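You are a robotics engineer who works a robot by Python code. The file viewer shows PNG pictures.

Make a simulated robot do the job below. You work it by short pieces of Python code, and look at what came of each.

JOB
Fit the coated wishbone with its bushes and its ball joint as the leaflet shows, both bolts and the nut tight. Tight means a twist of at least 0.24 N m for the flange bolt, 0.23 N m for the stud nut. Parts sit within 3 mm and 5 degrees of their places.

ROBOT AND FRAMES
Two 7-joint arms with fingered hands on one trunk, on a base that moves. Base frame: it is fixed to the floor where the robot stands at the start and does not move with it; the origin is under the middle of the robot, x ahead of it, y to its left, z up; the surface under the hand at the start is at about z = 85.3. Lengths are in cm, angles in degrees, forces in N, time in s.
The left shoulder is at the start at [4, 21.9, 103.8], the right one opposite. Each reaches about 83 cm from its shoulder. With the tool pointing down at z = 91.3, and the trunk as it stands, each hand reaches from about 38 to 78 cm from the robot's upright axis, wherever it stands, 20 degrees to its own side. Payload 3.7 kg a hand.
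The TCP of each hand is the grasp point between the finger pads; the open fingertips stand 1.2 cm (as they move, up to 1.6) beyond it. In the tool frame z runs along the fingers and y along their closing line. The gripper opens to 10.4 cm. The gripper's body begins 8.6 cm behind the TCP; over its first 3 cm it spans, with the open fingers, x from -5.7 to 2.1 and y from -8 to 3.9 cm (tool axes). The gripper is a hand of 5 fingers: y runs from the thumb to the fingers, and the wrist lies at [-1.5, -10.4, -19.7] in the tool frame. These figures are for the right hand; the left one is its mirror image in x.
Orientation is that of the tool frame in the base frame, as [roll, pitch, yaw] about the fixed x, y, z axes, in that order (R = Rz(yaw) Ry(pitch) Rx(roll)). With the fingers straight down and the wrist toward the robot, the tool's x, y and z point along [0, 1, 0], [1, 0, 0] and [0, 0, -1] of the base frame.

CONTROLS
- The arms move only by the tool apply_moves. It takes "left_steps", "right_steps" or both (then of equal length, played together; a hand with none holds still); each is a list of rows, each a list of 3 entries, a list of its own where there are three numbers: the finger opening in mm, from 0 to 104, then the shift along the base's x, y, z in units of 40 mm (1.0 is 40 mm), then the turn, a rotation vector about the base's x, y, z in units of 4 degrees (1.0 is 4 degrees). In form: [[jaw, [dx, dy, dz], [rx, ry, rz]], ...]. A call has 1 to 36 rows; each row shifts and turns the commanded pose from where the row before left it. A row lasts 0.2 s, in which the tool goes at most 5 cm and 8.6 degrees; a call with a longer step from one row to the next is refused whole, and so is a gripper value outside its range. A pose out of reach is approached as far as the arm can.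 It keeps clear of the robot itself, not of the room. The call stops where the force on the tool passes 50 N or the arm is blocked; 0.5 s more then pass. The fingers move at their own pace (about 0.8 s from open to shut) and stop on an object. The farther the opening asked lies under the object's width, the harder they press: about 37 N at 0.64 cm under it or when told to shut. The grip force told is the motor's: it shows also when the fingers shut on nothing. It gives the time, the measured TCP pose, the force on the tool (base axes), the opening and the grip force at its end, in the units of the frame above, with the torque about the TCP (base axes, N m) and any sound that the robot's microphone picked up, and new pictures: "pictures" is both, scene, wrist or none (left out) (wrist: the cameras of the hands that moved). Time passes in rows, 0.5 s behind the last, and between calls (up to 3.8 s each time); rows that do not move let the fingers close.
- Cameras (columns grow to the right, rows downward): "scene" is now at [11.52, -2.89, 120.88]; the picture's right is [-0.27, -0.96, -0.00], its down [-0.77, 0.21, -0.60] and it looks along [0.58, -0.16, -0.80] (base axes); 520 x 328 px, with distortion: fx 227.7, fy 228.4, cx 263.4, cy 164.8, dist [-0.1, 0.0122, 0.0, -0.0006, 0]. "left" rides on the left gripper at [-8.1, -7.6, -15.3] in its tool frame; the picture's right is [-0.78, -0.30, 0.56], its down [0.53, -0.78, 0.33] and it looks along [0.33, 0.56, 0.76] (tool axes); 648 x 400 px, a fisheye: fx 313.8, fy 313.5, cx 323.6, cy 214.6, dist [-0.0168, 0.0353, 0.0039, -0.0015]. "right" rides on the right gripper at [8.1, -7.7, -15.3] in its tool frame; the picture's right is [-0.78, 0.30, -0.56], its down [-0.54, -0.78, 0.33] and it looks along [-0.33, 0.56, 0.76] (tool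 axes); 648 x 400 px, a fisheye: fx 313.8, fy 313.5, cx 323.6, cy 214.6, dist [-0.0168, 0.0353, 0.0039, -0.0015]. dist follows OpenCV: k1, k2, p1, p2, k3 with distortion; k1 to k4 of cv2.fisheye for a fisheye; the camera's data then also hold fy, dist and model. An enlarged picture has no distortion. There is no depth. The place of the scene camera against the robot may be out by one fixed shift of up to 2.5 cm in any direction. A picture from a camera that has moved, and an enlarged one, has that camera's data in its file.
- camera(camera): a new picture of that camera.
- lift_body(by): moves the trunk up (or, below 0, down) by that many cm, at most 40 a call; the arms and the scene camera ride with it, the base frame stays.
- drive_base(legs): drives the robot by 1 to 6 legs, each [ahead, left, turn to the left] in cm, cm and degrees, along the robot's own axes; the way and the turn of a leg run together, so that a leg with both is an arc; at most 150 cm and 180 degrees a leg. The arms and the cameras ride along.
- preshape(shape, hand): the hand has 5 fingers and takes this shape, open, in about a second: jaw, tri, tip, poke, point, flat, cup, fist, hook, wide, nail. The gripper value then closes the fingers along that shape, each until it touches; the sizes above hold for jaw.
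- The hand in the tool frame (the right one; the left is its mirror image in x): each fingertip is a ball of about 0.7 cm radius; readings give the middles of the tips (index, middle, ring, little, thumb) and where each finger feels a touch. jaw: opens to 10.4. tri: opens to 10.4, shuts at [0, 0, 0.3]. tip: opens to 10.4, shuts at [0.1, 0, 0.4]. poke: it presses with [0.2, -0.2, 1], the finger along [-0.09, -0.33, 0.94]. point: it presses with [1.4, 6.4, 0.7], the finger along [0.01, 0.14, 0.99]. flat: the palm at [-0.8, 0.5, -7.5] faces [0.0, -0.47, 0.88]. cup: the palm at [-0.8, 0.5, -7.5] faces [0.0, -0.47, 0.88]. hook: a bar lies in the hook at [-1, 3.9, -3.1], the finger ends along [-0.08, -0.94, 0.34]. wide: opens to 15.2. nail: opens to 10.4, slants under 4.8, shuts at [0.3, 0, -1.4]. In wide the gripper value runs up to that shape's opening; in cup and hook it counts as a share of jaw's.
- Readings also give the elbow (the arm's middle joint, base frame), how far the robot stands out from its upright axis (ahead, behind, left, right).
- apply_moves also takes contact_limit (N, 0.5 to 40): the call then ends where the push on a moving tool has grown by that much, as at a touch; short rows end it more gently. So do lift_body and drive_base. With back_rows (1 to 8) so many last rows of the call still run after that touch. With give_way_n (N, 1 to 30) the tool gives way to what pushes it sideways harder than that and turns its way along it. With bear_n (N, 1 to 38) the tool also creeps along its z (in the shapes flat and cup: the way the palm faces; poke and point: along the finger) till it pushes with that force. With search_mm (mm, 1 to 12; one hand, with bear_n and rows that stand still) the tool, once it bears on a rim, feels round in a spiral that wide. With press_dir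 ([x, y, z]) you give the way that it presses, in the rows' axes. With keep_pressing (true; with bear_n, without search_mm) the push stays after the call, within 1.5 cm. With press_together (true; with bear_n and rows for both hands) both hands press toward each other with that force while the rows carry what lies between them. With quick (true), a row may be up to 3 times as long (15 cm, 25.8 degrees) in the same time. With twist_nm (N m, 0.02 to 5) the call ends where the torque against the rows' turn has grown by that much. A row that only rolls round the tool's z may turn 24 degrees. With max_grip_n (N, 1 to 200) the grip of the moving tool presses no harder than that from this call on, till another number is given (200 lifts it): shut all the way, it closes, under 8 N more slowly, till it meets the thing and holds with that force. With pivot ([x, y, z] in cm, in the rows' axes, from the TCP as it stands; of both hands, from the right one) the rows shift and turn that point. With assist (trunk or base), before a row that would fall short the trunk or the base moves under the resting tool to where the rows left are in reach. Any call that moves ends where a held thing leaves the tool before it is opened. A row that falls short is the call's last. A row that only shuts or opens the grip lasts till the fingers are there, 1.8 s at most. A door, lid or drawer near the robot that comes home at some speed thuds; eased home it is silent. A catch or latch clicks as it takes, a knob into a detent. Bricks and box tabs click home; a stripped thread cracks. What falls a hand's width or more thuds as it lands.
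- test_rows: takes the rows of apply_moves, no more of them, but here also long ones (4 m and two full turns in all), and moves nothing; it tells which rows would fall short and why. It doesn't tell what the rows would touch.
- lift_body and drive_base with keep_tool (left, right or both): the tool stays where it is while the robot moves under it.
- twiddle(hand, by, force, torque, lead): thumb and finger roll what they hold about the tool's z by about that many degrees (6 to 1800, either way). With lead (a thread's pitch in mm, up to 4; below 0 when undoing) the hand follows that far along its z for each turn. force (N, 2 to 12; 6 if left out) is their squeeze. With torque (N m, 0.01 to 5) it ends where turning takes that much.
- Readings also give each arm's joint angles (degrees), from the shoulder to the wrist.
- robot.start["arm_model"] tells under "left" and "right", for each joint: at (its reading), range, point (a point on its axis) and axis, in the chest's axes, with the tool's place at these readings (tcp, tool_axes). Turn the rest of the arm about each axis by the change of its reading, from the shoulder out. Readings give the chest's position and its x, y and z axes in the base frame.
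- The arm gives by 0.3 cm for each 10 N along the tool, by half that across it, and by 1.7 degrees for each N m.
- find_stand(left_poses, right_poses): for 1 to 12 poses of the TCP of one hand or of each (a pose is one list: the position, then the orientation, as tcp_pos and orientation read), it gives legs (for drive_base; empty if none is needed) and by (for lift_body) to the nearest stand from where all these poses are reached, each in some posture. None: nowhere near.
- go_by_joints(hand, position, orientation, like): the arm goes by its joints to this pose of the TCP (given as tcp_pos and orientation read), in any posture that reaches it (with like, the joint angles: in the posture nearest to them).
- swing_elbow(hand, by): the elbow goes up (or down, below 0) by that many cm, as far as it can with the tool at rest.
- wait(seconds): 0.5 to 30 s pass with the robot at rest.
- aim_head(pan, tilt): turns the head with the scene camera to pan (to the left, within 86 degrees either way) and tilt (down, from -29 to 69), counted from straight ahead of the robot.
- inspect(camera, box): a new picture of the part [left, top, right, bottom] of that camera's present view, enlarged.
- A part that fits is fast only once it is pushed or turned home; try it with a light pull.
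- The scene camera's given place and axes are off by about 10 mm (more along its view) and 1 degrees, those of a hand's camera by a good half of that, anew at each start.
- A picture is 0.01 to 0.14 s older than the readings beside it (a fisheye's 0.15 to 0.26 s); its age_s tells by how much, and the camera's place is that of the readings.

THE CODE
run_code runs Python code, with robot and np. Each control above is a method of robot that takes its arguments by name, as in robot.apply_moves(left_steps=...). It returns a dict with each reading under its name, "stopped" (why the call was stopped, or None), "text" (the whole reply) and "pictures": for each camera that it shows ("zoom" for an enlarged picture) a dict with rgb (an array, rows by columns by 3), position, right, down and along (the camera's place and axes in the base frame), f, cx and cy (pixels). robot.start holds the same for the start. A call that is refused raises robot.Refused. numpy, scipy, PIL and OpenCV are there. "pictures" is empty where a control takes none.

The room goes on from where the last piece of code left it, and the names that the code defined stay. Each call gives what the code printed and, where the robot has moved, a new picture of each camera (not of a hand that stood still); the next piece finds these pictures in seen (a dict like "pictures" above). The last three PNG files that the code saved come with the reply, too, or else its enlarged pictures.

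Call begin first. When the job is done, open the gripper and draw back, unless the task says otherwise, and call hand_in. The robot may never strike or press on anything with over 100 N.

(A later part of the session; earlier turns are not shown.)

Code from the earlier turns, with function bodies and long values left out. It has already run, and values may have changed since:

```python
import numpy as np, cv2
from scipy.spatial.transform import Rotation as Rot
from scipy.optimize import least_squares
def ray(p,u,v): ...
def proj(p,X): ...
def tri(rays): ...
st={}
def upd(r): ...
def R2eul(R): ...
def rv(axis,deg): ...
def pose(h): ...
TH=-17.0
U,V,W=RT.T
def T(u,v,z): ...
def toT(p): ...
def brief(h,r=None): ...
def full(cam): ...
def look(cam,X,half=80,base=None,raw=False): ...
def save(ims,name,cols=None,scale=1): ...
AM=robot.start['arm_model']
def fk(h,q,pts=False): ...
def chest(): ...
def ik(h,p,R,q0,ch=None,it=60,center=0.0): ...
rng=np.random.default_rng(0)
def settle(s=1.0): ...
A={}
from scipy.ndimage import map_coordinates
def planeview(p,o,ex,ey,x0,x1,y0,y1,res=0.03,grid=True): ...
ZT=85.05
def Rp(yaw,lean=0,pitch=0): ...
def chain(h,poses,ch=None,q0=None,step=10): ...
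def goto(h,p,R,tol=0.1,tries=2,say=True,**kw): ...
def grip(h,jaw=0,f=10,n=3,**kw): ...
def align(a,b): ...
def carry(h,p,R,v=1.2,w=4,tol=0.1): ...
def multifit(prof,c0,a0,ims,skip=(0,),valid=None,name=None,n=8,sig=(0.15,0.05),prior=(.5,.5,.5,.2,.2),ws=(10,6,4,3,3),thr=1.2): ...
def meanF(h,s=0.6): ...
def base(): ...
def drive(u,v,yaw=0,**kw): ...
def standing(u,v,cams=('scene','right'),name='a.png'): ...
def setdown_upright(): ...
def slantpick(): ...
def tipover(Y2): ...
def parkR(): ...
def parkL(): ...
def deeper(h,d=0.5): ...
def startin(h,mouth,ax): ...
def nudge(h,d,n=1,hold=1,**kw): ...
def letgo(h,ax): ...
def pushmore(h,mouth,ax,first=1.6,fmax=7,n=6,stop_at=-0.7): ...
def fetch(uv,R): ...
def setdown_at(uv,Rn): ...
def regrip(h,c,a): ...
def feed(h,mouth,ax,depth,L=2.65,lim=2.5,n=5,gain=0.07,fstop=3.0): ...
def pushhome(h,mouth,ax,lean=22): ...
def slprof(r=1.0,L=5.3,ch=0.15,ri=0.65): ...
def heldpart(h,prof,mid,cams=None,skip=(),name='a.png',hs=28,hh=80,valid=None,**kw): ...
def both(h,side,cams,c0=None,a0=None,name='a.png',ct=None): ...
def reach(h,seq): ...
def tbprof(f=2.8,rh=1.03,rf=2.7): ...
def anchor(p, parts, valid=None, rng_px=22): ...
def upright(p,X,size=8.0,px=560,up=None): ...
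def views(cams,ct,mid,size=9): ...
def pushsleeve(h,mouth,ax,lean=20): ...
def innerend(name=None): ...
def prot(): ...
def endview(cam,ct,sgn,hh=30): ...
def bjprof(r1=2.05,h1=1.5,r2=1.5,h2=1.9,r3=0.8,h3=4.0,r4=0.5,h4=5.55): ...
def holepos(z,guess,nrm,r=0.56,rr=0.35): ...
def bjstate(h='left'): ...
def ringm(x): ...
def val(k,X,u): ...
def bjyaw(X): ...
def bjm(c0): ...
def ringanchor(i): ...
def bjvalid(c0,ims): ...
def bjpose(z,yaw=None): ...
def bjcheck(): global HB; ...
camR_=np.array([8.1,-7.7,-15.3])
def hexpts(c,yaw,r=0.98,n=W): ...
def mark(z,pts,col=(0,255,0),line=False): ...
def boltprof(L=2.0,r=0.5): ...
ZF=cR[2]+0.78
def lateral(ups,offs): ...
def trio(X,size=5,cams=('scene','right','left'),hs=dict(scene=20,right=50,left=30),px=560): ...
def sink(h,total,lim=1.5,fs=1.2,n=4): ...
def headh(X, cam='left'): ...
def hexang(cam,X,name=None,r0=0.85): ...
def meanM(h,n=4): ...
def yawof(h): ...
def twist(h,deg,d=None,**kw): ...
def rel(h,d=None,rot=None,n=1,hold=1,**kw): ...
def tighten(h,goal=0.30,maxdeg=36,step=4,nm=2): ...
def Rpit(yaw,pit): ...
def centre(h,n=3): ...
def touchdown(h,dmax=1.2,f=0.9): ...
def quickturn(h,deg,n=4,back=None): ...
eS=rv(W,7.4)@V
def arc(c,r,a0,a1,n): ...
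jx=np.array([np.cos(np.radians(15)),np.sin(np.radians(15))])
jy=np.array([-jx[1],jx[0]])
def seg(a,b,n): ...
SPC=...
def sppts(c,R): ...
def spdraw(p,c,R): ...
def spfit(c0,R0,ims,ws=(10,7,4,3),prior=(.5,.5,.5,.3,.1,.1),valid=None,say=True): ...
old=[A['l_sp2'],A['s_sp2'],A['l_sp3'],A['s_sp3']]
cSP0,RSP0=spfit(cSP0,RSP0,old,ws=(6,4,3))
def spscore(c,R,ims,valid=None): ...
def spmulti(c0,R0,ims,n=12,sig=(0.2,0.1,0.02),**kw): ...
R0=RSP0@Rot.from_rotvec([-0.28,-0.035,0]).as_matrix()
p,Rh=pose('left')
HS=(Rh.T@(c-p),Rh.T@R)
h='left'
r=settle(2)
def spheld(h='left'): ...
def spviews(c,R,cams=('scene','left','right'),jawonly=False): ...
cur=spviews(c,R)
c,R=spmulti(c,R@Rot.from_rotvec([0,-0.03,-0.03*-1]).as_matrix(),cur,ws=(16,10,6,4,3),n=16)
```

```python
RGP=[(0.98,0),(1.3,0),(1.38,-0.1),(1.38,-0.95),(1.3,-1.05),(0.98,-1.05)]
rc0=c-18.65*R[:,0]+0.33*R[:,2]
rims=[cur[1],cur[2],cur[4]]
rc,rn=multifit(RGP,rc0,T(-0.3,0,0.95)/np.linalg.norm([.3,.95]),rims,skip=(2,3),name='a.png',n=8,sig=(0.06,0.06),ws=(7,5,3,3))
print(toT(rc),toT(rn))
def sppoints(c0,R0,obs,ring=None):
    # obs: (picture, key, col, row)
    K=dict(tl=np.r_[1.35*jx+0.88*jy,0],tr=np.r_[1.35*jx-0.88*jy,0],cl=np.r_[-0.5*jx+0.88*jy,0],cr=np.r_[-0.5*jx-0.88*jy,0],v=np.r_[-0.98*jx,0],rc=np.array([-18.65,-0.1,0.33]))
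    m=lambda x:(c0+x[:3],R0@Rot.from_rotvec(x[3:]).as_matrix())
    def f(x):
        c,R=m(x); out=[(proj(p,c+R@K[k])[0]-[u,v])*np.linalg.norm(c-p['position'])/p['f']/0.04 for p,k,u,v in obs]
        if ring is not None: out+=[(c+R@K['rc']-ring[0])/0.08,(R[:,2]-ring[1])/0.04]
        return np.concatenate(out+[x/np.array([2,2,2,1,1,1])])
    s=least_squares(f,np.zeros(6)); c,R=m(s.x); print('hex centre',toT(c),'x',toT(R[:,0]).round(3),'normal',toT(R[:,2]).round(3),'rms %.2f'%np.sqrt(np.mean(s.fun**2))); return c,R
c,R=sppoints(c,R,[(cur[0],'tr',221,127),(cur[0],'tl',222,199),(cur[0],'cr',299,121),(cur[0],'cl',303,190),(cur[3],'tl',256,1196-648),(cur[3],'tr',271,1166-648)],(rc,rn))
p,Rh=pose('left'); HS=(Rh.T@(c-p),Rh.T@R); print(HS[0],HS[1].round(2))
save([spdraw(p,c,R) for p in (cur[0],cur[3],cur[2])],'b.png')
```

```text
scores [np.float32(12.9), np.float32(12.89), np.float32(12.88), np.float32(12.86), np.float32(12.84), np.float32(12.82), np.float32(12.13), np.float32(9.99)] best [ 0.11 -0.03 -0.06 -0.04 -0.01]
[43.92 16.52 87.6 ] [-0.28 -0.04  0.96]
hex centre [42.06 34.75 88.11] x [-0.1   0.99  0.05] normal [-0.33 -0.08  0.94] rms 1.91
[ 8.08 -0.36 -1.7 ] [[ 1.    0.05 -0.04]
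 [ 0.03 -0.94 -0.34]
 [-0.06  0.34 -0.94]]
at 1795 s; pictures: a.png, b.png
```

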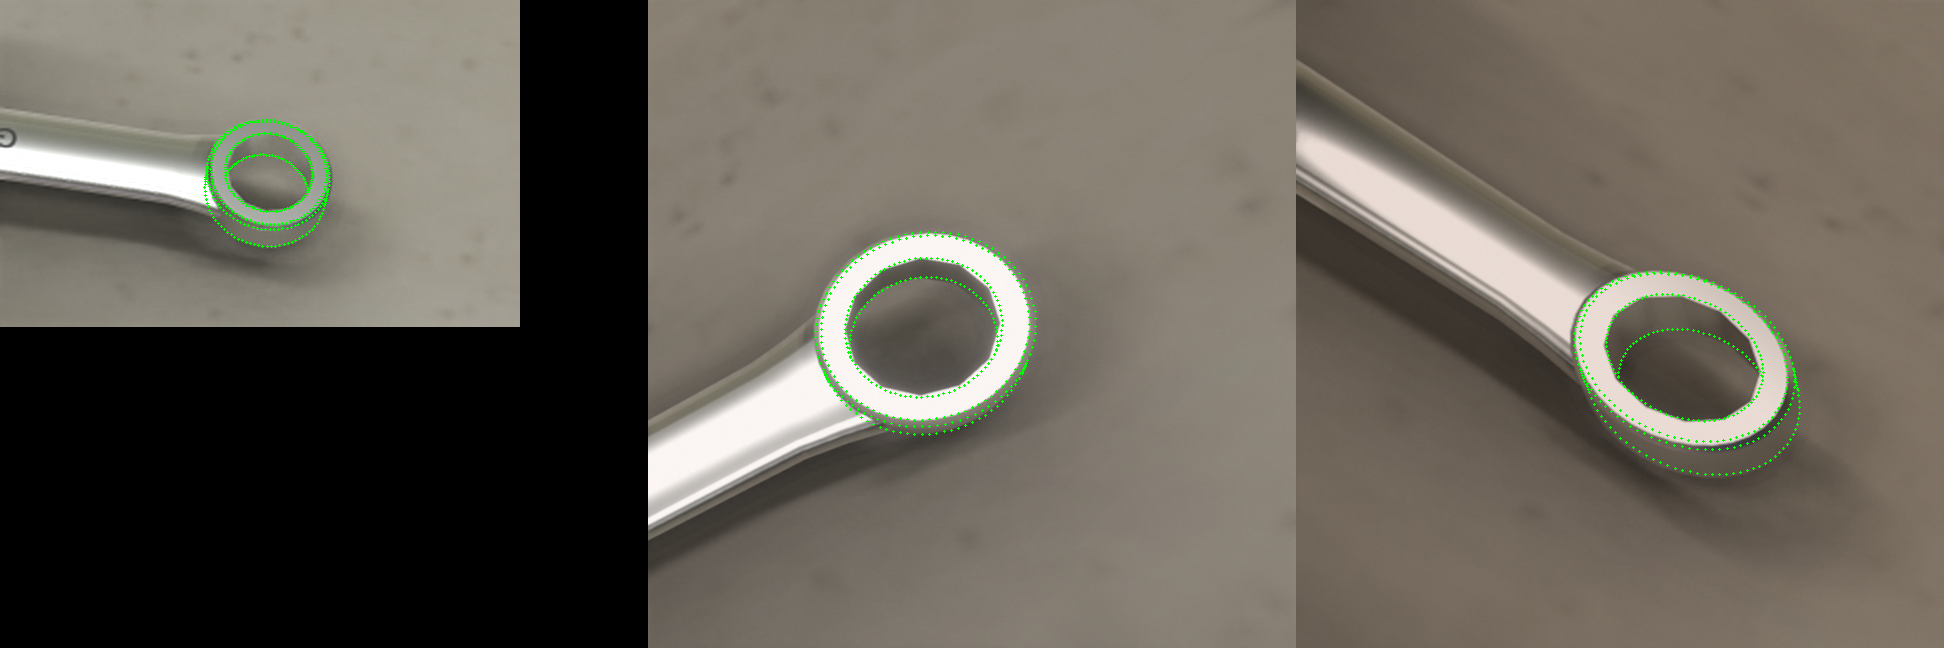

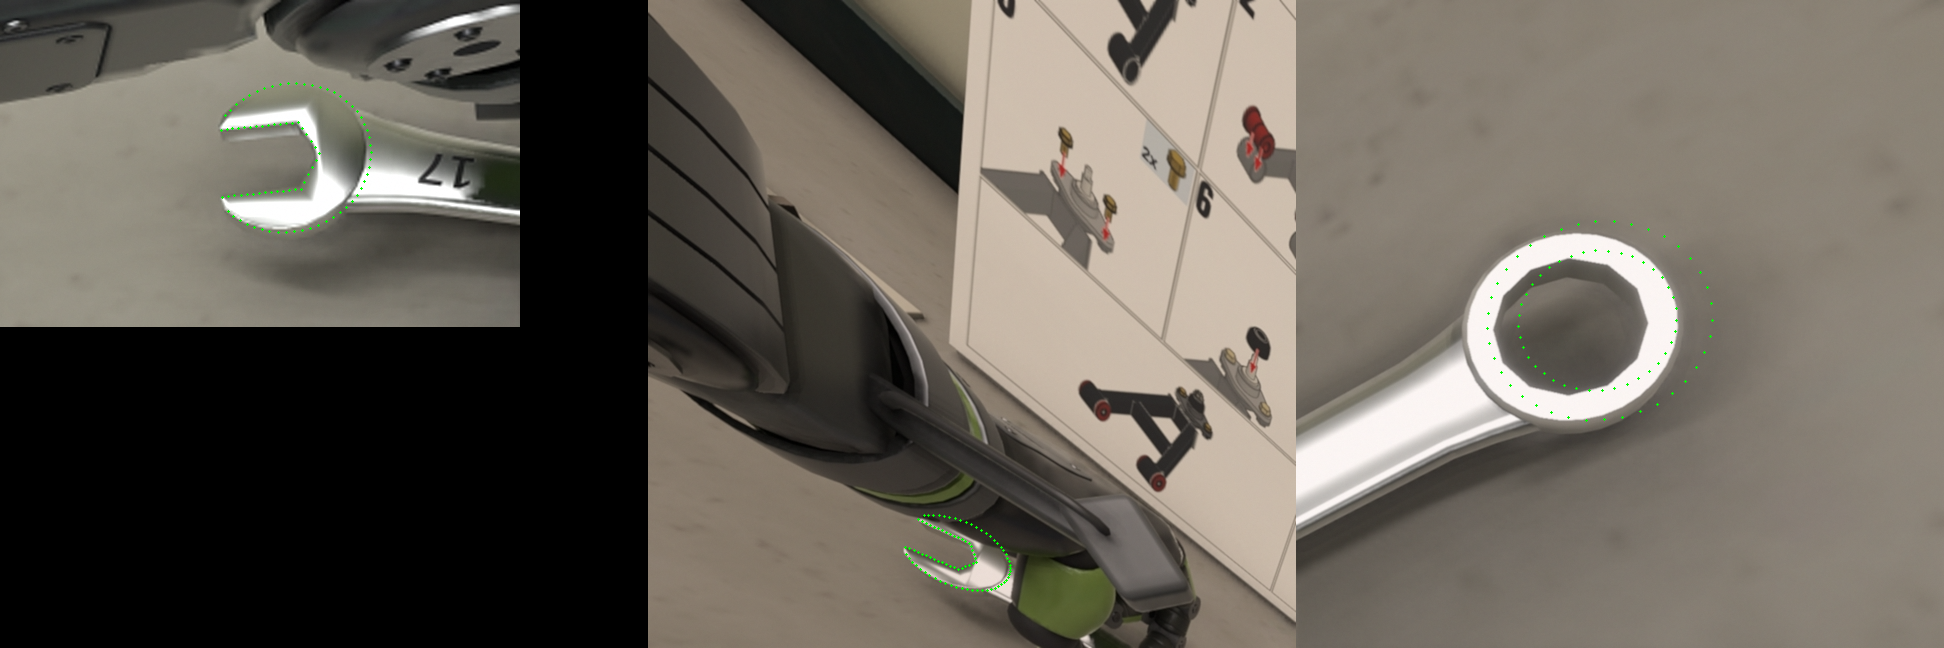

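```python
Rfix=align(R[:,2],(R[:,2]+rn)/np.linalg.norm(R[:,2]+rn))@R
HS=(Rh.T@(c-p)+np.array([0.12,0.05,0.1]),Rh.T@Rfix); print(HS[0],HS[1].round(2))
def Rsp(d): x=rv(W,d)@U; return np.c_[x,np.cross(W,x),W]     # level spanner, shaft toward d degrees from U
def sppose(c,d,HS_=None):
    H=HS if HS_ is None else HS_; Rt=Rsp(d)@H[1].T; return c-Rt@H[0],Rt
ZJ=ZF+0.85
bL=T(59.75,-2.25,ZJ); bR=T(59.6,-11.2,ZJ)
poses=[sppose(bL-2.8*U,-15),sppose(bL,-15),sppose(bL,-37),sppose(bR-2.8*(rv(W,46)@U),31),sppose(bR,31),sppose(bR,-27),sppose(bL+8*W-4*V,-15)]
for p_,R_ in poses: print(toT(p_),'wrist',toT(p_+R_@np.array([1.5,-10.4,-19.7])),'cam',toT(p_+R_@np.array([-8.1,-7.6,-15.3])))
r=robot.find_stand(left_poses=[[float(x) for x in p_]+R2eul(R_) for p_,R_ in poses]); print(r['text']); print(base())
```

```text
[ 8.2  -0.31 -1.6 ] [[ 1.    0.04 -0.03]
 [ 0.03 -0.95 -0.31]
 [-0.04  0.31 -0.95]]
[48.95 -0.28 90.76] wrist [ 51.79   2.93 112.68] cam [ 42.01   3.77 107.88]
[51.75 -0.28 90.76] wrist [ 54.59   2.93 112.68] cam [ 44.81   3.77 107.88]
[53.07  2.58 90.76] wrist [ 56.9    4.49 112.68] cam [ 48.15   8.93 107.88]
[ 50.68 -17.6   90.76] wrist [ 50.34 -13.33 112.68] cam [ 42.94 -19.78 107.88]
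[ 52.62 -15.58  90.76] wrist [ 52.29 -11.32 112.68] cam [ 44.89 -17.76 107.88]
[52.19 -7.61 90.76] wrist [ 55.63  -5.06 112.68] cam [ 46.24  -2.2  107.88]
[51.75 -4.28 98.76] wrist [ 54.59  -1.07 120.68] cam [ 44.81  -0.23 115.88]
legs: [[22.5, -15.0, 0.0]]
by: 0.0
(array([-14.07,  10.17]), -0.3000000000000007)
at 1795 s; pictures: scene
```

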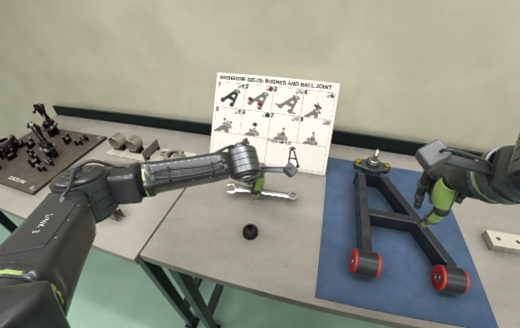

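```python
import io, contextlib
def chest_at(u,v,yaw,dz=0):
    cp,cRm=chest(); return (np.r_[T(u,v,0)[:2],cp[2]+dz],rv(W,TH+yaw))
def evalstand(h,u,v,yaw,poses,dz=0):
    ch=chest_at(u,v,yaw,dz); q=np.array(st[h+'_joint angles'],float); p0,R0=fk(h,q); p0=ch[1]@p0+ch[0]; R0=ch[1]@R0; worst=0; mm=999; qs=[]
    for p,R in poses:
        dq=Rot.from_matrix(R@R0.T).as_rotvec(); n=int(max(np.linalg.norm(p-p0)/8,np.degrees(np.linalg.norm(dq))/15))+1
        for k in range(1,n+1):
            q,err,Pp,mg=ik(h,p0+(p-p0)*k/n,Rot.from_rotvec(dq*k/n).as_matrix()@R0,q,ch,it=14,center=6); worst=max(worst,err); mm=min(mm,mg)
        qs.append(q); p0,R0=p,R
    return worst,mm,min(x[3] for x in qs),qs
seq=[(T(46,4,98),sppose(bL,60)[1]),poses[3],poses[4],poses[5],poses[0],poses[1],poses[2]]
print(AM['left']['range'])
for u in(-2,):
  for v in(-14,-8,-2,4):
    for yaw in(0,-15,-30):
        w,mm,el,qs=evalstand('left',u,v,yaw,seq); print(u,v,yaw,'err %.1f margin %.0f elbow %.0f'%(w,mm,el),np.round(qs[1]),np.round(qs[-1]))
```

```text
[[-66.0, 170.0], [-23.0, 147.0], [-147.0, 147.0], [2.0, 144.0], [-164.0, 164.0], [-115.0, 115.0], [-172.0, 172.0]]
-2 -14 0 err 0.0 margin 23 elbow 57 [ 81.   8. -84.  67.  80. -72.   2.] [ 81.  24. -81.  58.  99. -92. -90.]
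-2 -14 -15 err 0.0 margin 26 elbow 79 [ 79.  31. -82.  86.  77. -73.  13.] [ 77.  50. -79.  79. 101. -89. -81.]
-2 -14 -30 err 0.0 margin 18 elbow 94 [ 73.  54. -76. 102.  75. -74.  21.] [ 68.  76. -72.  94. 103. -85. -78.]
-2 -8 0 err 0.0 margin 20 elbow 49 [ 81.  -3. -84.  56.  80. -72.   2.] [ 81.  16. -80.  55.  98. -91. -86.]
-2 -8 -15 err 0.0 margin 28 elbow 73 [ 80.  21. -83.  78.  77. -73.  15.] [ 78.  42. -79.  77.  99. -87. -76.]
-2 -8 -30 err 0.0 margin 18 elbow 91 [ 76.  44. -79.  95.  74. -74.  24.] [ 72.  68. -75.  93. 101. -84. -71.]
-2 -2 0 err 0.0 margin 7 elbow 34 [ 82. -16. -83.  38.  80. -71.  -2.] [ 81.   7. -79.  48.  96. -91. -84.]
-2 -2 -15 err 0.0 margin 28 elbow 64 [ 81.  10. -83.  66.  76. -72.  15.] [ 79.  34. -79.  73.  98. -87. -71.]
-2 -2 -30 err 0.0 margin 20 elbow 84 [ 79.  33. -81.  85.  73. -74.  26.] [ 74.  59. -76.  90. 100. -83. -65.]
-2 4 0 err 52.5 margin 0 elbow 2 [ 83. -23. -80.   9.  82. -68. -14.] [  92.  -23.  -70.    2.   88.  -93. -121.]
-2 4 -15 err 0.0 margin 20 elbow 48 [ 82.  -3. -83.  49.  77. -71.  11.] [ 79.  24. -79.  66.  96. -87. -69.]
-2 4 -30 err 0.0 margin 24 elbow 73 [ 80.  22. -82.  73.  74. -73.  25.] [ 76.  49. -77.  85.  98. -83. -60.]
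at 1795 s; pictures: none, as the robot has not moved
```

```python
h='left'
def ringfit(h='left',name=None,cams=('left','scene','right')):
    global HS
    c,R=spheld(h); rc0=c+R@np.array([-18.5,-0.1,0.33]); ims=[]
    for cm in cams:
        b=full(cm); d=np.linalg.norm(rc0-b['position']); z=look(cm,rc0,int(max(20 if cm=='scene' else 24,b['f']*3.5/d)),b)
        if z is not None: ims.append(z)
    rc,rn=multifit(RGP,rc0,R[:,2],ims,skip=(2,3),name=name,n=6,sig=(0.12,0.04),ws=(12,8,5,3,3),prior=(.3,.3,.3,.2,.2))
    p,Rh=pose(h); print('ring in tool',Rh.T@(rc-p),(Rh.T@rn).round(3),'expected',Rh.T@(rc0-p),(Rh.T@R[:,2]).round(3),'normal',toT(rn).round(3)); return rc,rn
c,R=spheld()
carry(h,*sppose(c+1.5*W,96),v=0.8,w=3,tol=1); settle(1.5)
ringfit(name='a.png'); print(st['left_fingertips'],st['left_opening'])
```

```text
left at [43.13 26.38 88.11] err 0.31 cm 0.3 deg [ 74.  32. -78.  79.  62. -78.  55.] F [-0.42 -0.34 -0.7 ] 
   scores [np.float32(8.52), np.float32(8.37), np.float32(7.86), np.float32(7.82), np.float32(7.07), np.float32(4.97)] best [ 0.04  0.15  0.01  0.01 -0.08]
ring in tool [-10.13  -0.93  -1.25] [-0.   -0.24 -0.97] expected [-10.29  -0.95  -1.23] [-0.03 -0.31 -0.95] normal [0.07 0.04 1.  ]
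[[-0.51, 1.06, -1.22], [0.95, -0.27, -5.78], [2.53, -0.55, -6.52], [3.68, -0.6, -7.04], [-0.33, -1.46, -1.43]] 0.79
at 1799 s; pictures: scene, left, a.png
```

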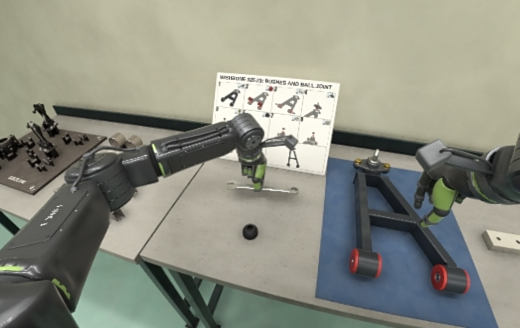

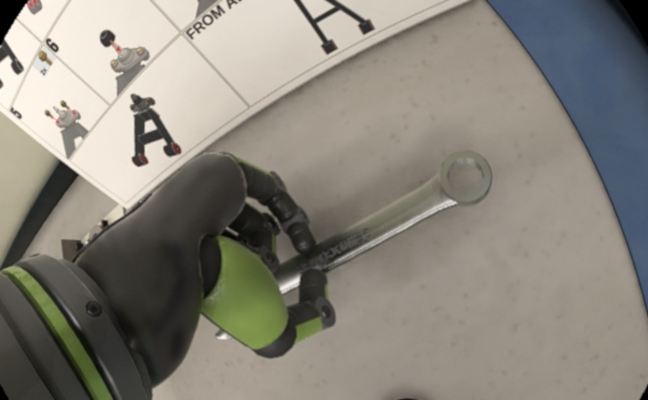

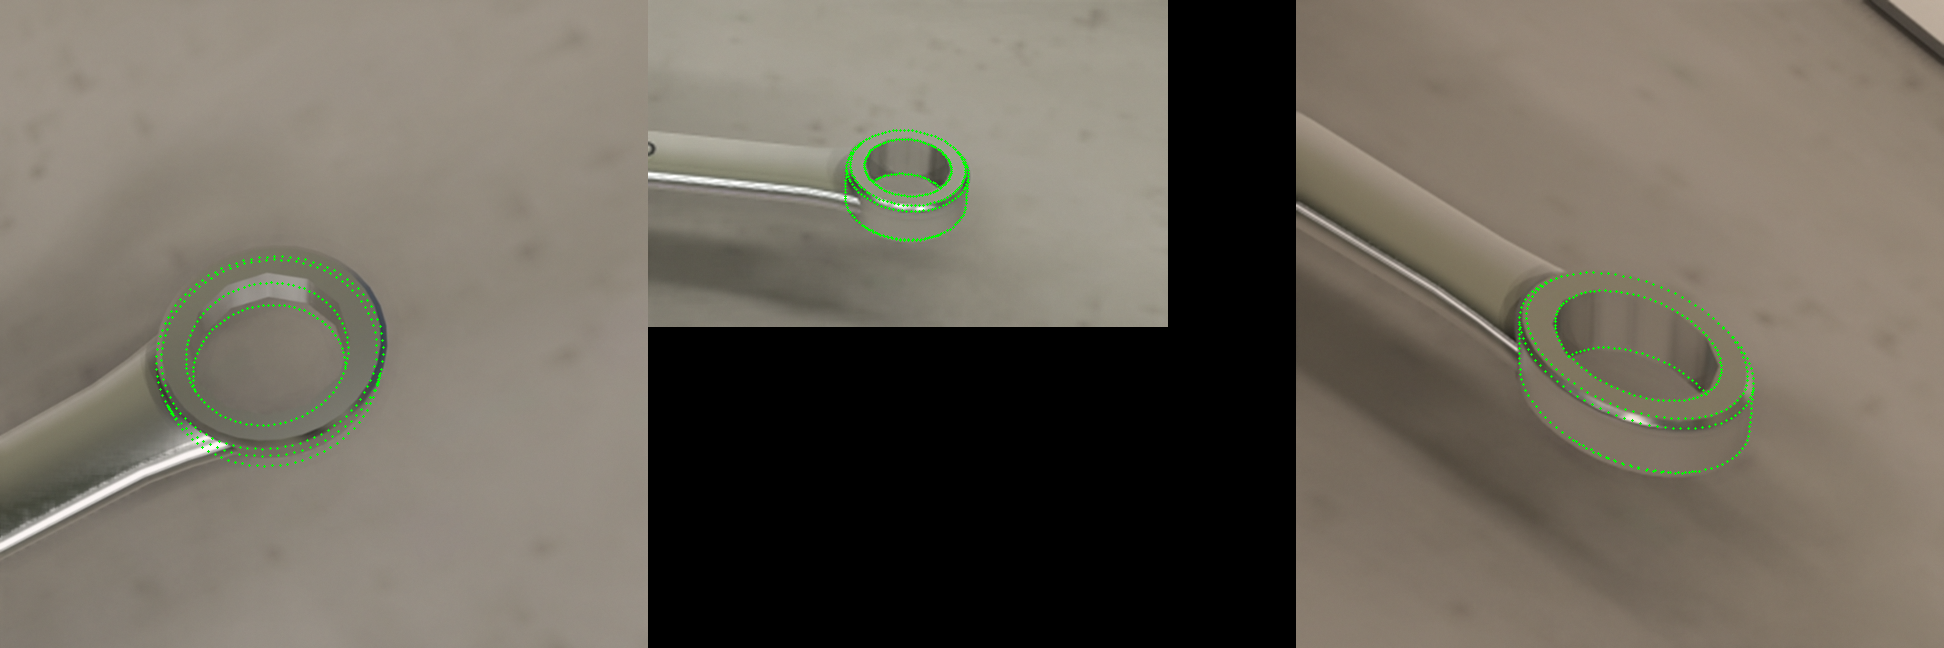

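```python
h='left'
n_=np.array([-0.03,-0.26,-0.965]); n_/=np.linalg.norm(n_); x_=HS[1][:,0]-(HS[1][:,0]@n_)*n_; x_/=np.linalg.norm(x_); HS=(HS[0],np.c_[x_,np.cross(n_,x_),n_])
c,R=spheld()
carry(h,*sppose(np.r_[c[:2],94.5],96),v=1.3,tol=1)
carry(h,*sppose(T(38,27,95),75),v=1.8,tol=1)
drive(-3,-13); brief(h)
jd=lambda d: rv(W,d+15)@U
carry(h,*sppose(bR-6*jd(31)+3*W,31),v=1.8,w=4,tol=1)
carry(h,*sppose(bR-3.2*jd(31)+1.2*W,31),v=1,tol=0.15)
upd(robot.aim_head(pan=3,tilt=34))
print(toT(pose('right')[0]))
seq=[(T(50,-34,103),Rp(0,10)),(T(62,-33,97),Rp(0,20))]
chain('right',seq)
if reach('right',seq):
    for p_,R_ in seq: goto('right',p_,R_,tries=0,v=2.5)
settle(0.7)
c,R=spheld(); X=(c+bR)/2
cur=trio(X,9,cams=('scene','right'),px=700)
save([spdraw(p_,c,R) for p_ in cur],'a.png')
```

```text
left at [43.36 26.43 93.21] err 0.15 cm 0.3 deg [ 79.  34. -77.  83.  62. -82.  58.] F [-0.02 -0.63 -1.9 ] 
left at [36.13 18.96 93.61] err 0.04 cm 0.4 deg [ 79.  33. -79.  99.  66. -81.  52.] F [-0.32 -0.31 -1.1 ] 
base (array([ -2.82, -13.44]), -0.1999999999999993) None
   > left_touch: [[-0.31, 0.66, -1.26], -, -, -, [-0.17, -1.03, -0.72]]
left t 1805.6 T [47.59 -4.49 93.61] F [-0.05 -0.54 -1.4 ] M [0. 0. 0.] open 0.81 grip 13.8 z [-0.26  0.02 -0.97] y [ 0.94 -0.22 -0.26] stop None
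left at [ 48.25 -19.79  93.67] err 0.32 cm 0.1 deg [ 81.   8. -79.  73.  78. -75.   8.] F [ 0.27 -0.54 -0.9 ] 
left at [ 50.35 -18.14  91.94] err 0.21 cm 0.6 deg [ 79.   8. -79.  68.  78. -73.   2.] F [ 0.04 -0.82 -1.4 ] 
[ 39.03 -30.93 106.09]
   [ 77.  55. -64. 109.  64. -77.  55.] err 0.0 margin 35 (22) elbow [ 21. -60. 114.] wrist [ 40. -39. 122.]
   [ 72.  41. -64.  76.  68. -59.  39.] err 0.0 margin 56 (44) elbow [ 26. -54. 111.] wrist [ 52. -41. 115.]
every row is in reach
right fingertips at the last pose, as now bent (base frame): [[51.7, -49.9, 96.6], [48.7, -51.6, 101.1], [47.9, -53.3, 101.3], [47.3, -54.4, 101.5], [47.8, -48.7, 96.7]]
right at [ 50.25 -33.83 103.03] err 0.30 cm 0.2 deg [ 73.  52. -59. 109.  62. -80.  54.] F [-0.89 -0.17 -0.3 ] 
right at [ 61.75 -32.65  96.76] err 0.49 cm 0.6 deg [ 69.  39. -58.  77.  65. -61.  39.] F [-0.43  0.39 -0.3 ]
at 1818 s; pictures: scene, right, left, a.png
```

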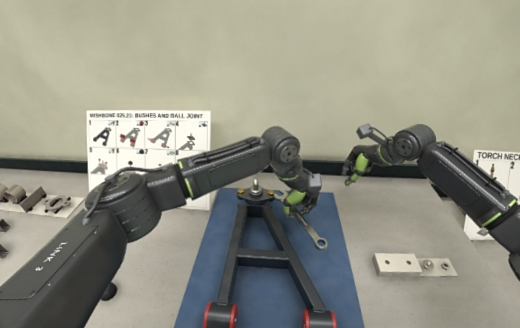

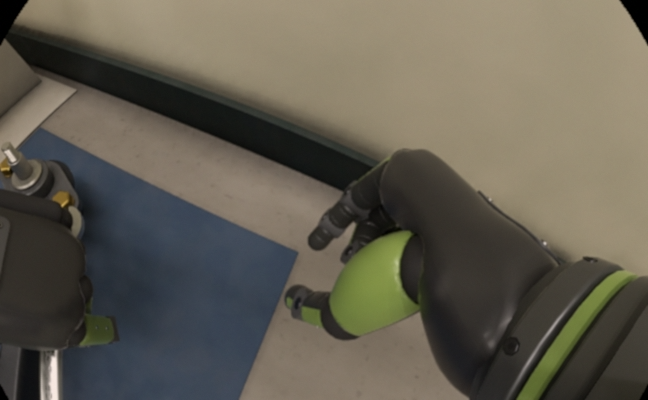

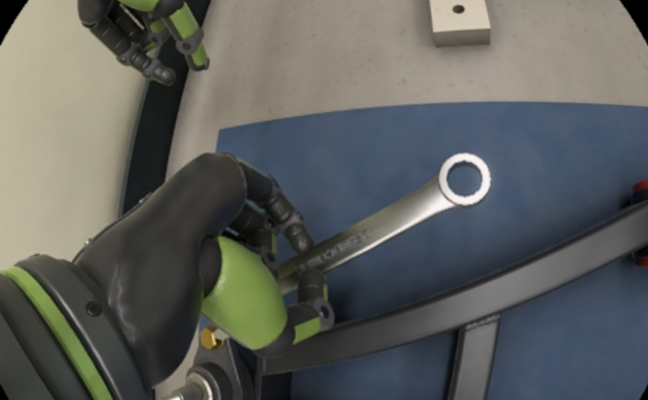

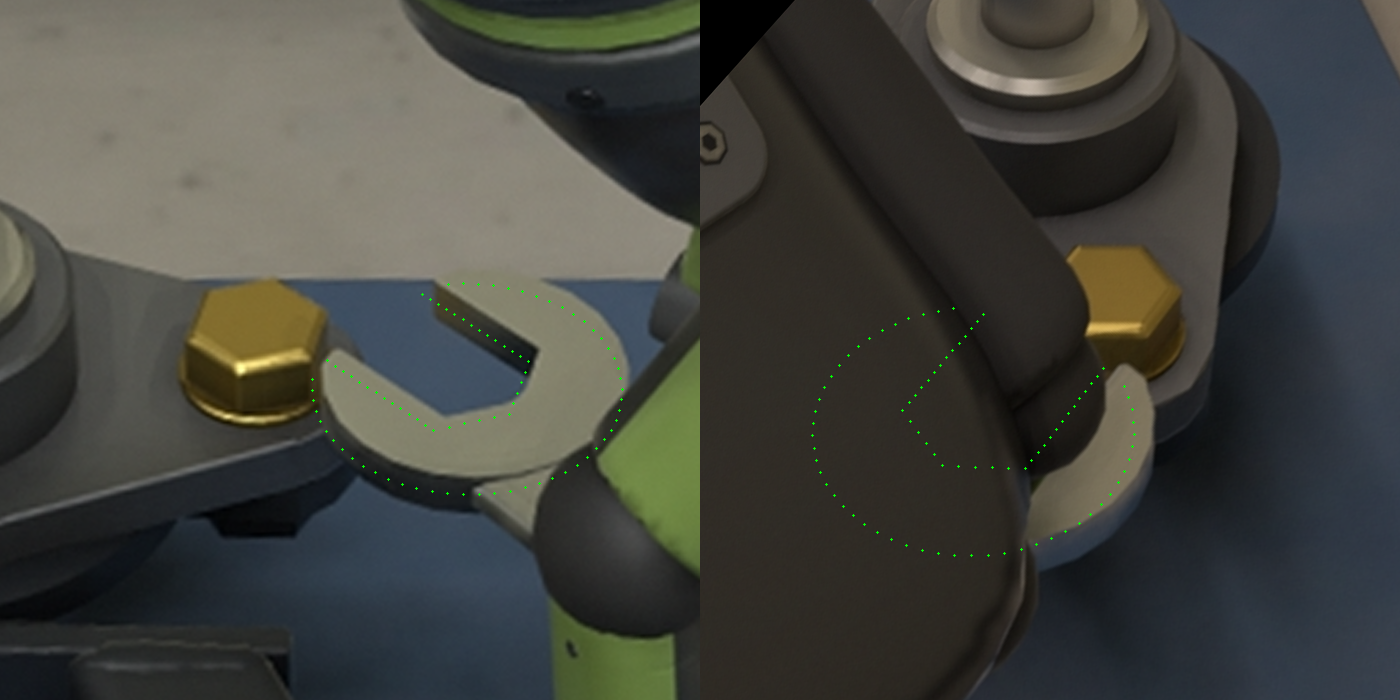

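```python
Rside=Rp(105,-85); pside=T(59,-34,93.5)-Rside@camR_; print(toT(pside))
seq=[(T(60,-40,102),Rp(0,10)),(T(62,-38,104),Rp(45,-30)),(T(66,-30,104),Rp(85,-70)),(pside,Rside)]
chain('right',seq)
if reach('right',seq):
    for p_,R_ in seq: goto('right',p_,R_,tries=0,v=2.5)
settle(0.7)
c,R=spheld(); X=(c+bR)/2
cur=trio(X,9,cams=('scene','right'),px=700)
save([spdraw(p_,c,R) for p_ in cur],'a.png')
```

```text
[ 72.41 -22.43 100.24]
   [ 75.  47. -60.  80.  66. -70.  33.] err 0.0 margin 45 (45) elbow [ 24. -57. 113.] wrist [ 50. -45. 121.]
   [ 82.  44. -69.  86.  60. -63. -13.] err 0.0 margin 52 (46) elbow [ 25. -56. 115.] wrist [ 49. -39. 122.]
   [ 74.  47. -76.  89.  55. -19. -53.] err 0.0 margin 55 (51) elbow [ 24. -57. 112.] wrist [ 47. -39. 112.]
   [  87.   25. -118.   51.   50.   34.  -37.] err 0.0 margin 29 (28) elbow [ 31. -47. 115.] wrist [ 56. -38. 103.]
every row is in reach
right fingertips at the last pose, as now bent (base frame): [[63.1, -40.9, 100.4], [58.0, -43.2, 101.6], [57.3, -43.4, 103.4], [56.7, -43.6, 104.5], [62.8, -45.0, 100.4]]
right at [ 60.12 -40.44 102.12] err 0.47 cm 0.3 deg [ 75.  46. -58.  80.  65. -72.  32.] F [-0.06  1.24 -0.4 ] 
right at [ 61.83 -37.77 103.91] err 0.30 cm 0.3 deg [ 80.  44. -67.  87.  58. -65. -13.] F [-0.13 -0.25 -0.4 ] 
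right at [ 66.11 -29.97 104.09] err 0.15 cm 0.3 deg [ 75.  46. -77.  89.  56. -19. -53.] F [0.02 0.63 0.2 ] 
right at [ 72.42 -22.52 100.14] err 0.13 cm 0.2 deg [  91.   24. -126.   53.   59.   36.  -40.] F [-0.01 -0.32  0.5 ]
at 1827 s; pictures: scene, right, a.png
```

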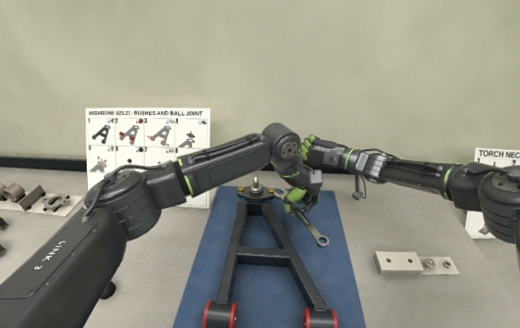

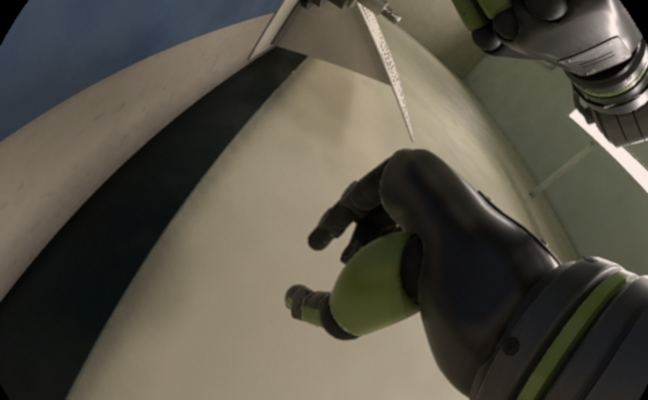

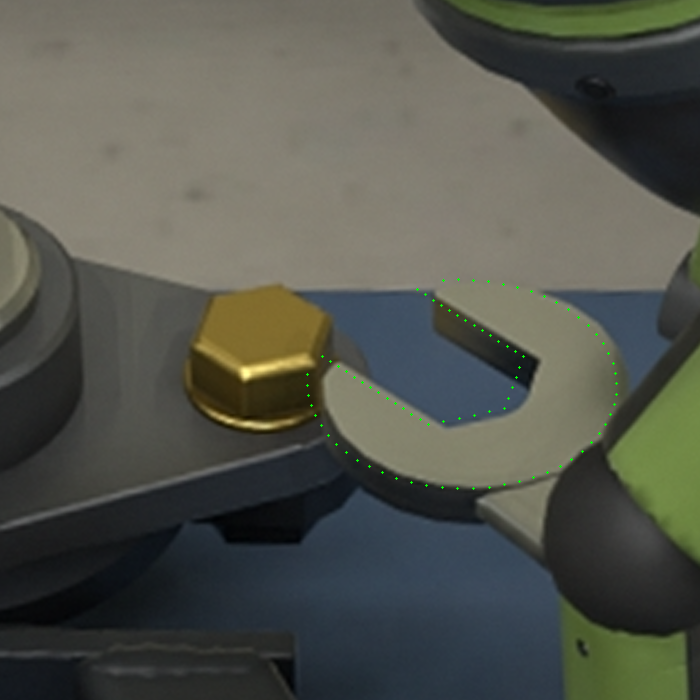

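```python
Rside=Rp(124,-85); pside=T(61,-37,93.5)-Rside@camR_; print(toT(pside))
if reach('right',[(pside,Rside)]): goto('right',pside,Rside,tries=0,v=1.5)
settle(0.7)
c,R=spheld(); X=(c+bR)/2
cur=trio(X,9,cams=('scene','right'),px=800)
save([spdraw(p_,c,R) for p_ in cur],'a.png')
```

```text
[ 69.92 -21.7  100.24]
every row is in reach
right fingertips at the last pose, as now bent (base frame): [[60.3, -39.1, 100.4], [56.2, -42.9, 101.6], [55.7, -43.3, 103.4], [55.1, -43.7, 104.5], [61.4, -43.1, 100.4]]
right at [ 69.95 -21.74 100.33] err 0.11 cm 0.2 deg [  85.   18. -125.   30.   37.   64.  -20.] F [ 0.69 -0.21  0.8 ]
at 1829 s; pictures: scene, right, a.png
```

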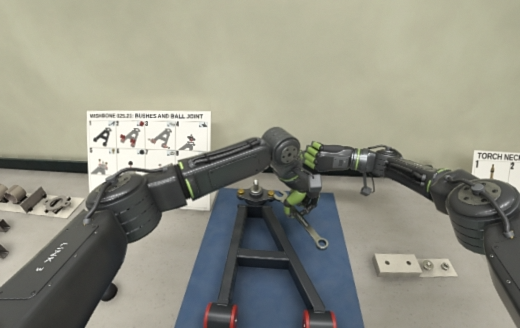

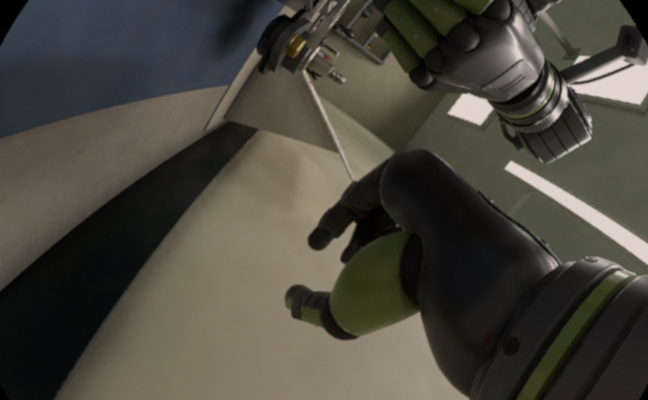

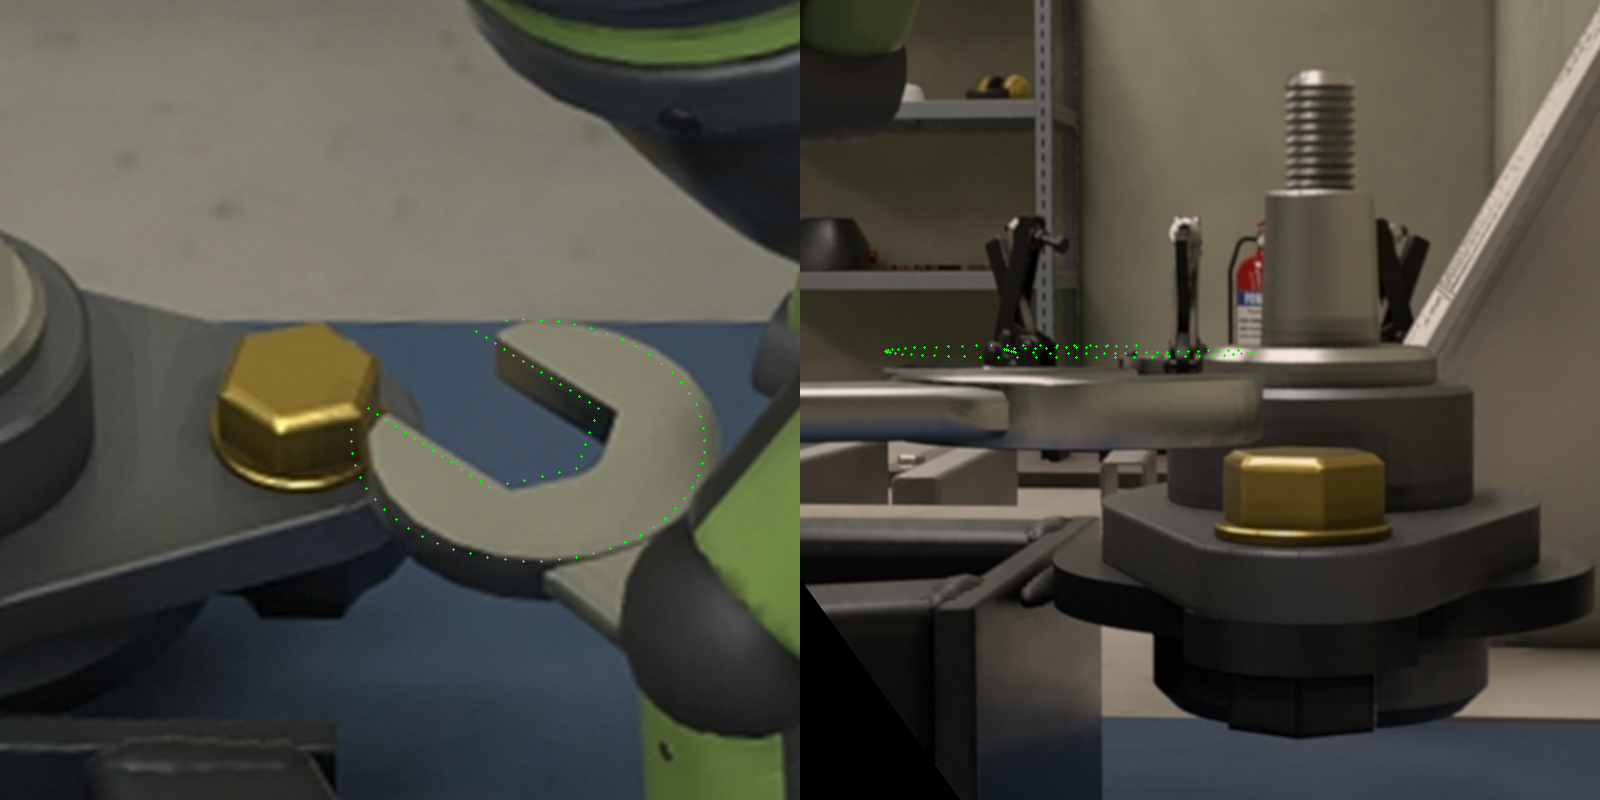

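```python
h='left'
rc,rn=ringfit(cams=('left','scene'))
obs=[(cur[0],'tr',497,338),(cur[0],'tl',380,416),(cur[0],'cr',617,412),(cur[0],'cl',510,490),(cur[1],'tr',1262-800,378)]
c,R=sppoints(*spheld(),obs,(rc,(rn+W)/np.linalg.norm(rn+W)))
Xb,e=tri([ray(cur[0],298,372),ray(cur[1],1303-800,453)]); print('bolt top',toT(Xb),e)
a_,cb_,i_=hexang('scene',Xb-0.06*W); print(a_,toT(cb_))
p,Rh=pose('left'); HS=(Rh.T@(c-p),Rh.T@R); print(HS[0],HS[1].round(2))
save([spdraw(p_,c,R) for p_ in cur]+[i_],'a.png',scale=0.8)
```

```text
scores [np.float32(12.83), np.float32(10.35), np.float32(7.11), np.float32(6.55), np.float32(6.32), np.float32(6.0)] best [ 0.09 -0.33 -0.11 -0.02 -0.02]
ring in tool [-10.29  -0.56  -1.18] [-0.01 -0.24 -0.97] expected [-10.29  -0.92  -1.2 ] [-0.03 -0.26 -0.96] normal [ 0.03 -0.01  1.  ]
hex centre [ 57.68 -13.83  93.06] x [ 0.86  0.51 -0.01] normal [0.01 0.01 1.  ] rms 0.52
bolt top [ 59.65 -11.26  92.11] [0.036724048032425925, 0.036724048032416454]
16.0 [ 59.67 -11.26  92.05]
[ 8.31  0.07 -1.39] [[ 1.    0.04 -0.02]
 [ 0.03 -0.96 -0.27]
 [-0.03  0.27 -0.96]]
at 1829 s; pictures: a.png
```

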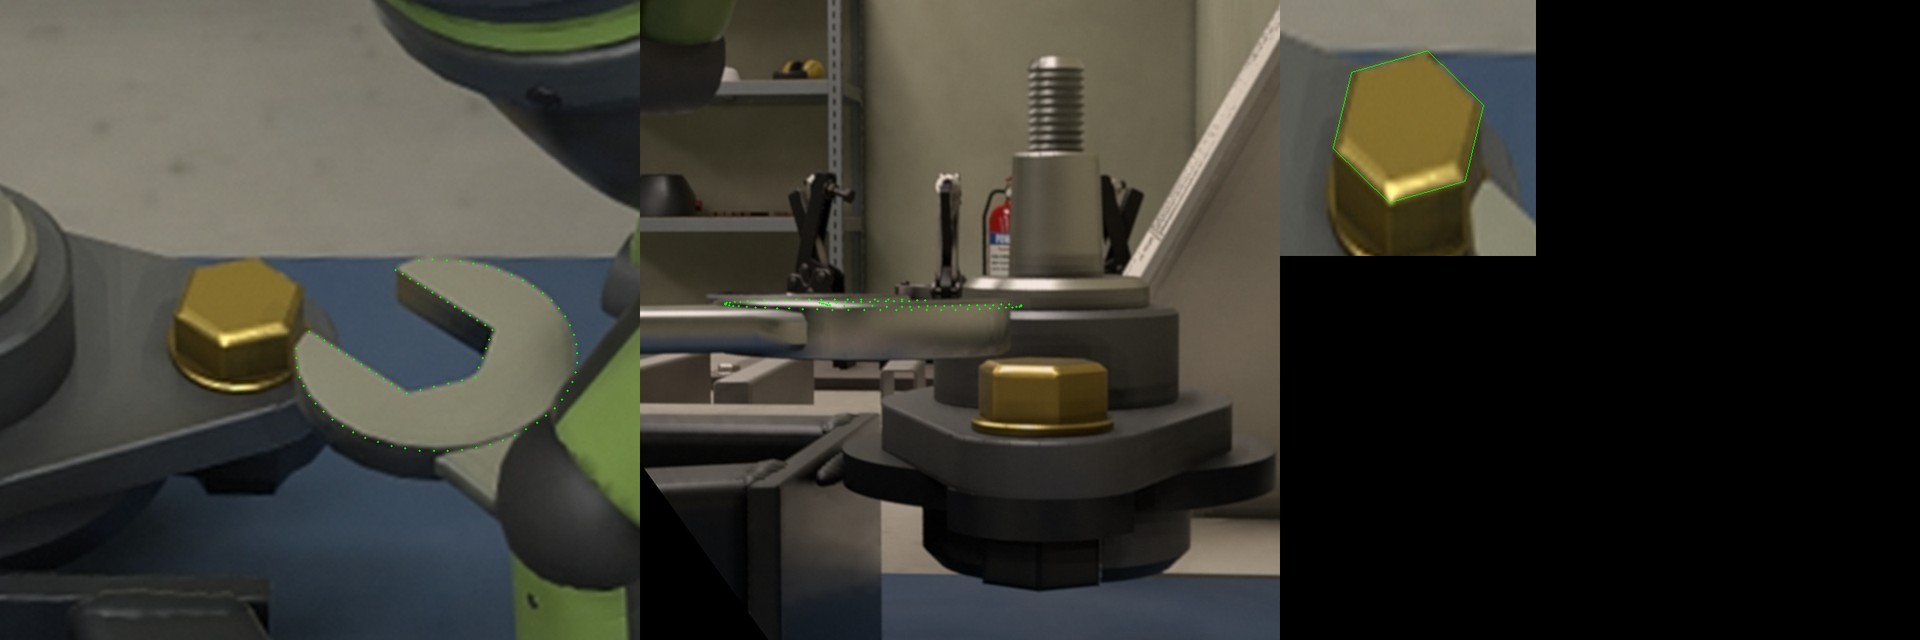

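```python
h='left'
bR=T(59.66,-11.26,92.17); dS=31
carry(h,*sppose(bR-2.5*jd(dS)+0.8*W,dS),v=0.5,tol=0.15)
goto(h,*sppose(bR-2.3*jd(dS),dS),v=0.3,tol=0.08,contact_limit=2); settle(0.6)
def jawview(b,d,name='a.png'):
    c,R=spheld(); z=look('scene',(c+b)/2,20); ex=jd(d); ey=np.cross(ex,W)
    im=planeview(z,b-0.04*W,ey,-ex,-3,3,-2.5,4.5,res=0.01)
    side=trio((c+b)/2,8,cams=('right',),px=700)
    save([im]+side,name); print('model: jaw centre from bolt: along %.2f right %.2f up %.2f'%((c-b)@ex,(c-b)@ey,(c-b)@W))
jawview(bR,dS)
```

```text
left at [ 50.74 -17.29  91.85] err 0.05 cm 0.2 deg [ 79.   9. -80.  68.  77. -72.   2.] F [-0.41 -1.07 -1.  ] 
left at [ 50.9  -17.15  91.03] err 0.05 cm 0.2 deg [ 78.   9. -80.  68.  77. -72.   1.] F [ 1.02  0.42 -1.7 ] 
model: jaw centre from bolt: along -2.28 right 0.03 up 0.04
at 1833 s; pictures: scene, left, a.png
```

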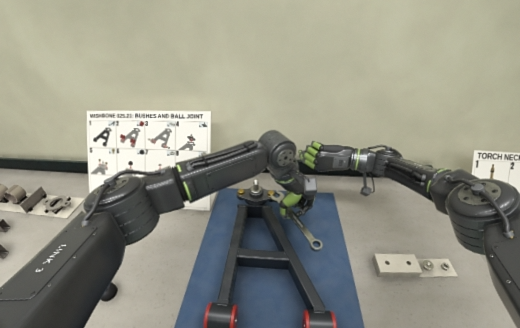

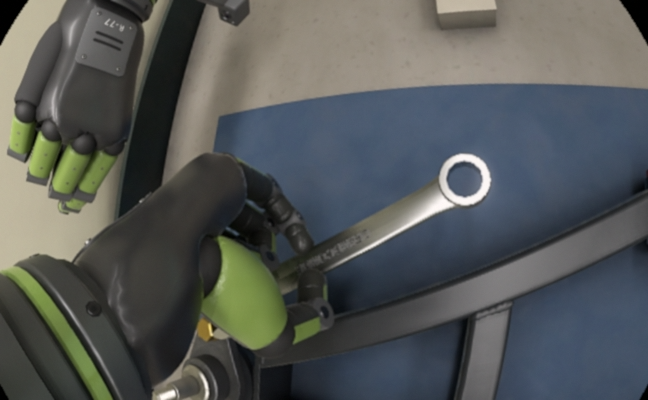

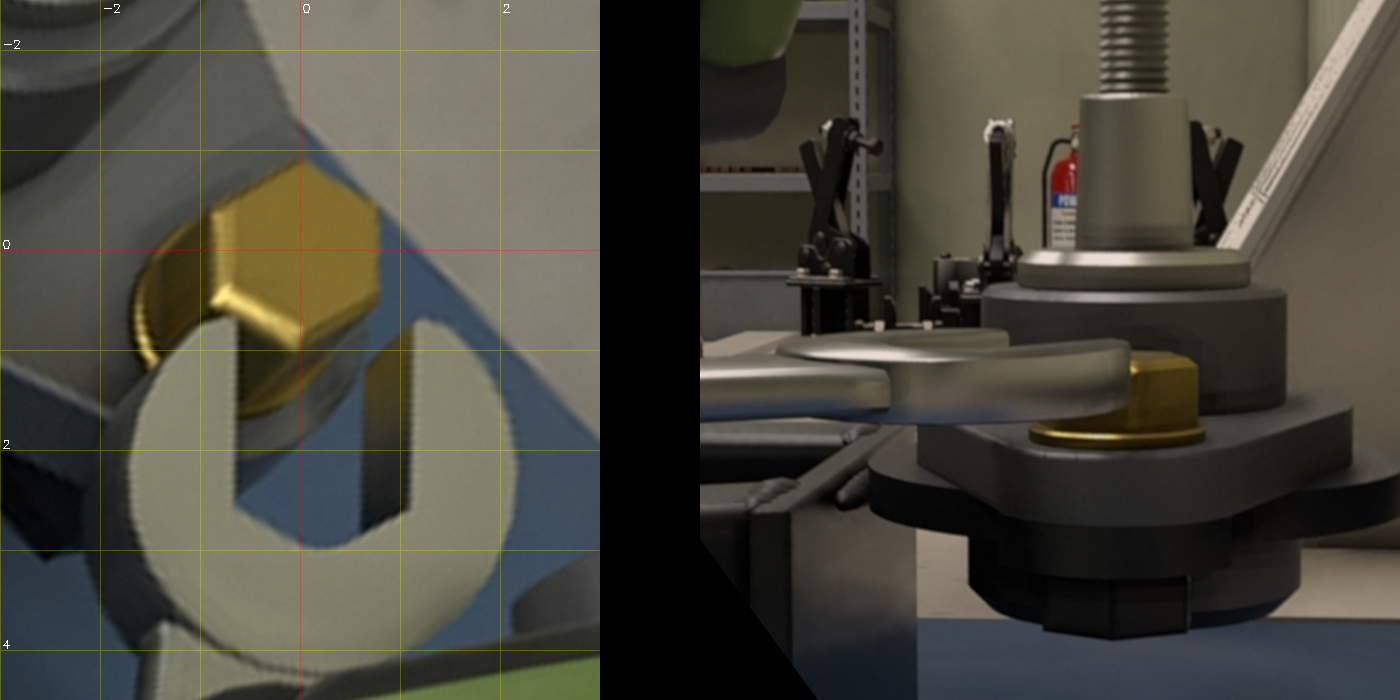

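```python
h='left'
ex=jd(dS); ey=np.cross(ex,W)
rel(h,-0.08*W-0.1*ey)
def slidein(b,d,n=5):
    ex=jd(d)
    for k in range(n):
        c,R=spheld(); rem=(b-c)@ex+0.05
        if rem<0.08: break
        r=nudge('left',rem*ex,n=max(1,int(rem/0.13)),hold=0,contact_limit=2.0,quiet=True); s=r['stopped']
        F,r=meanF('left'); c,R=spheld(); print('   remaining %.2f'%((b-c)@ex),'F along %.2f right %.2f up %.2f'%(F@ex,F@np.cross(ex,W),F@W+1.4),'stop' if s else '')
        if F@ex<-1.2: break
slidein(bR,dS); jawview(bR,dS)
```

```text
remaining -0.01 F along -1.54 right 0.24 up -0.10 
model: jaw centre from bolt: along 0.01 right -0.12 up 0.10
at 1838 s; pictures: scene, left, a.png
```

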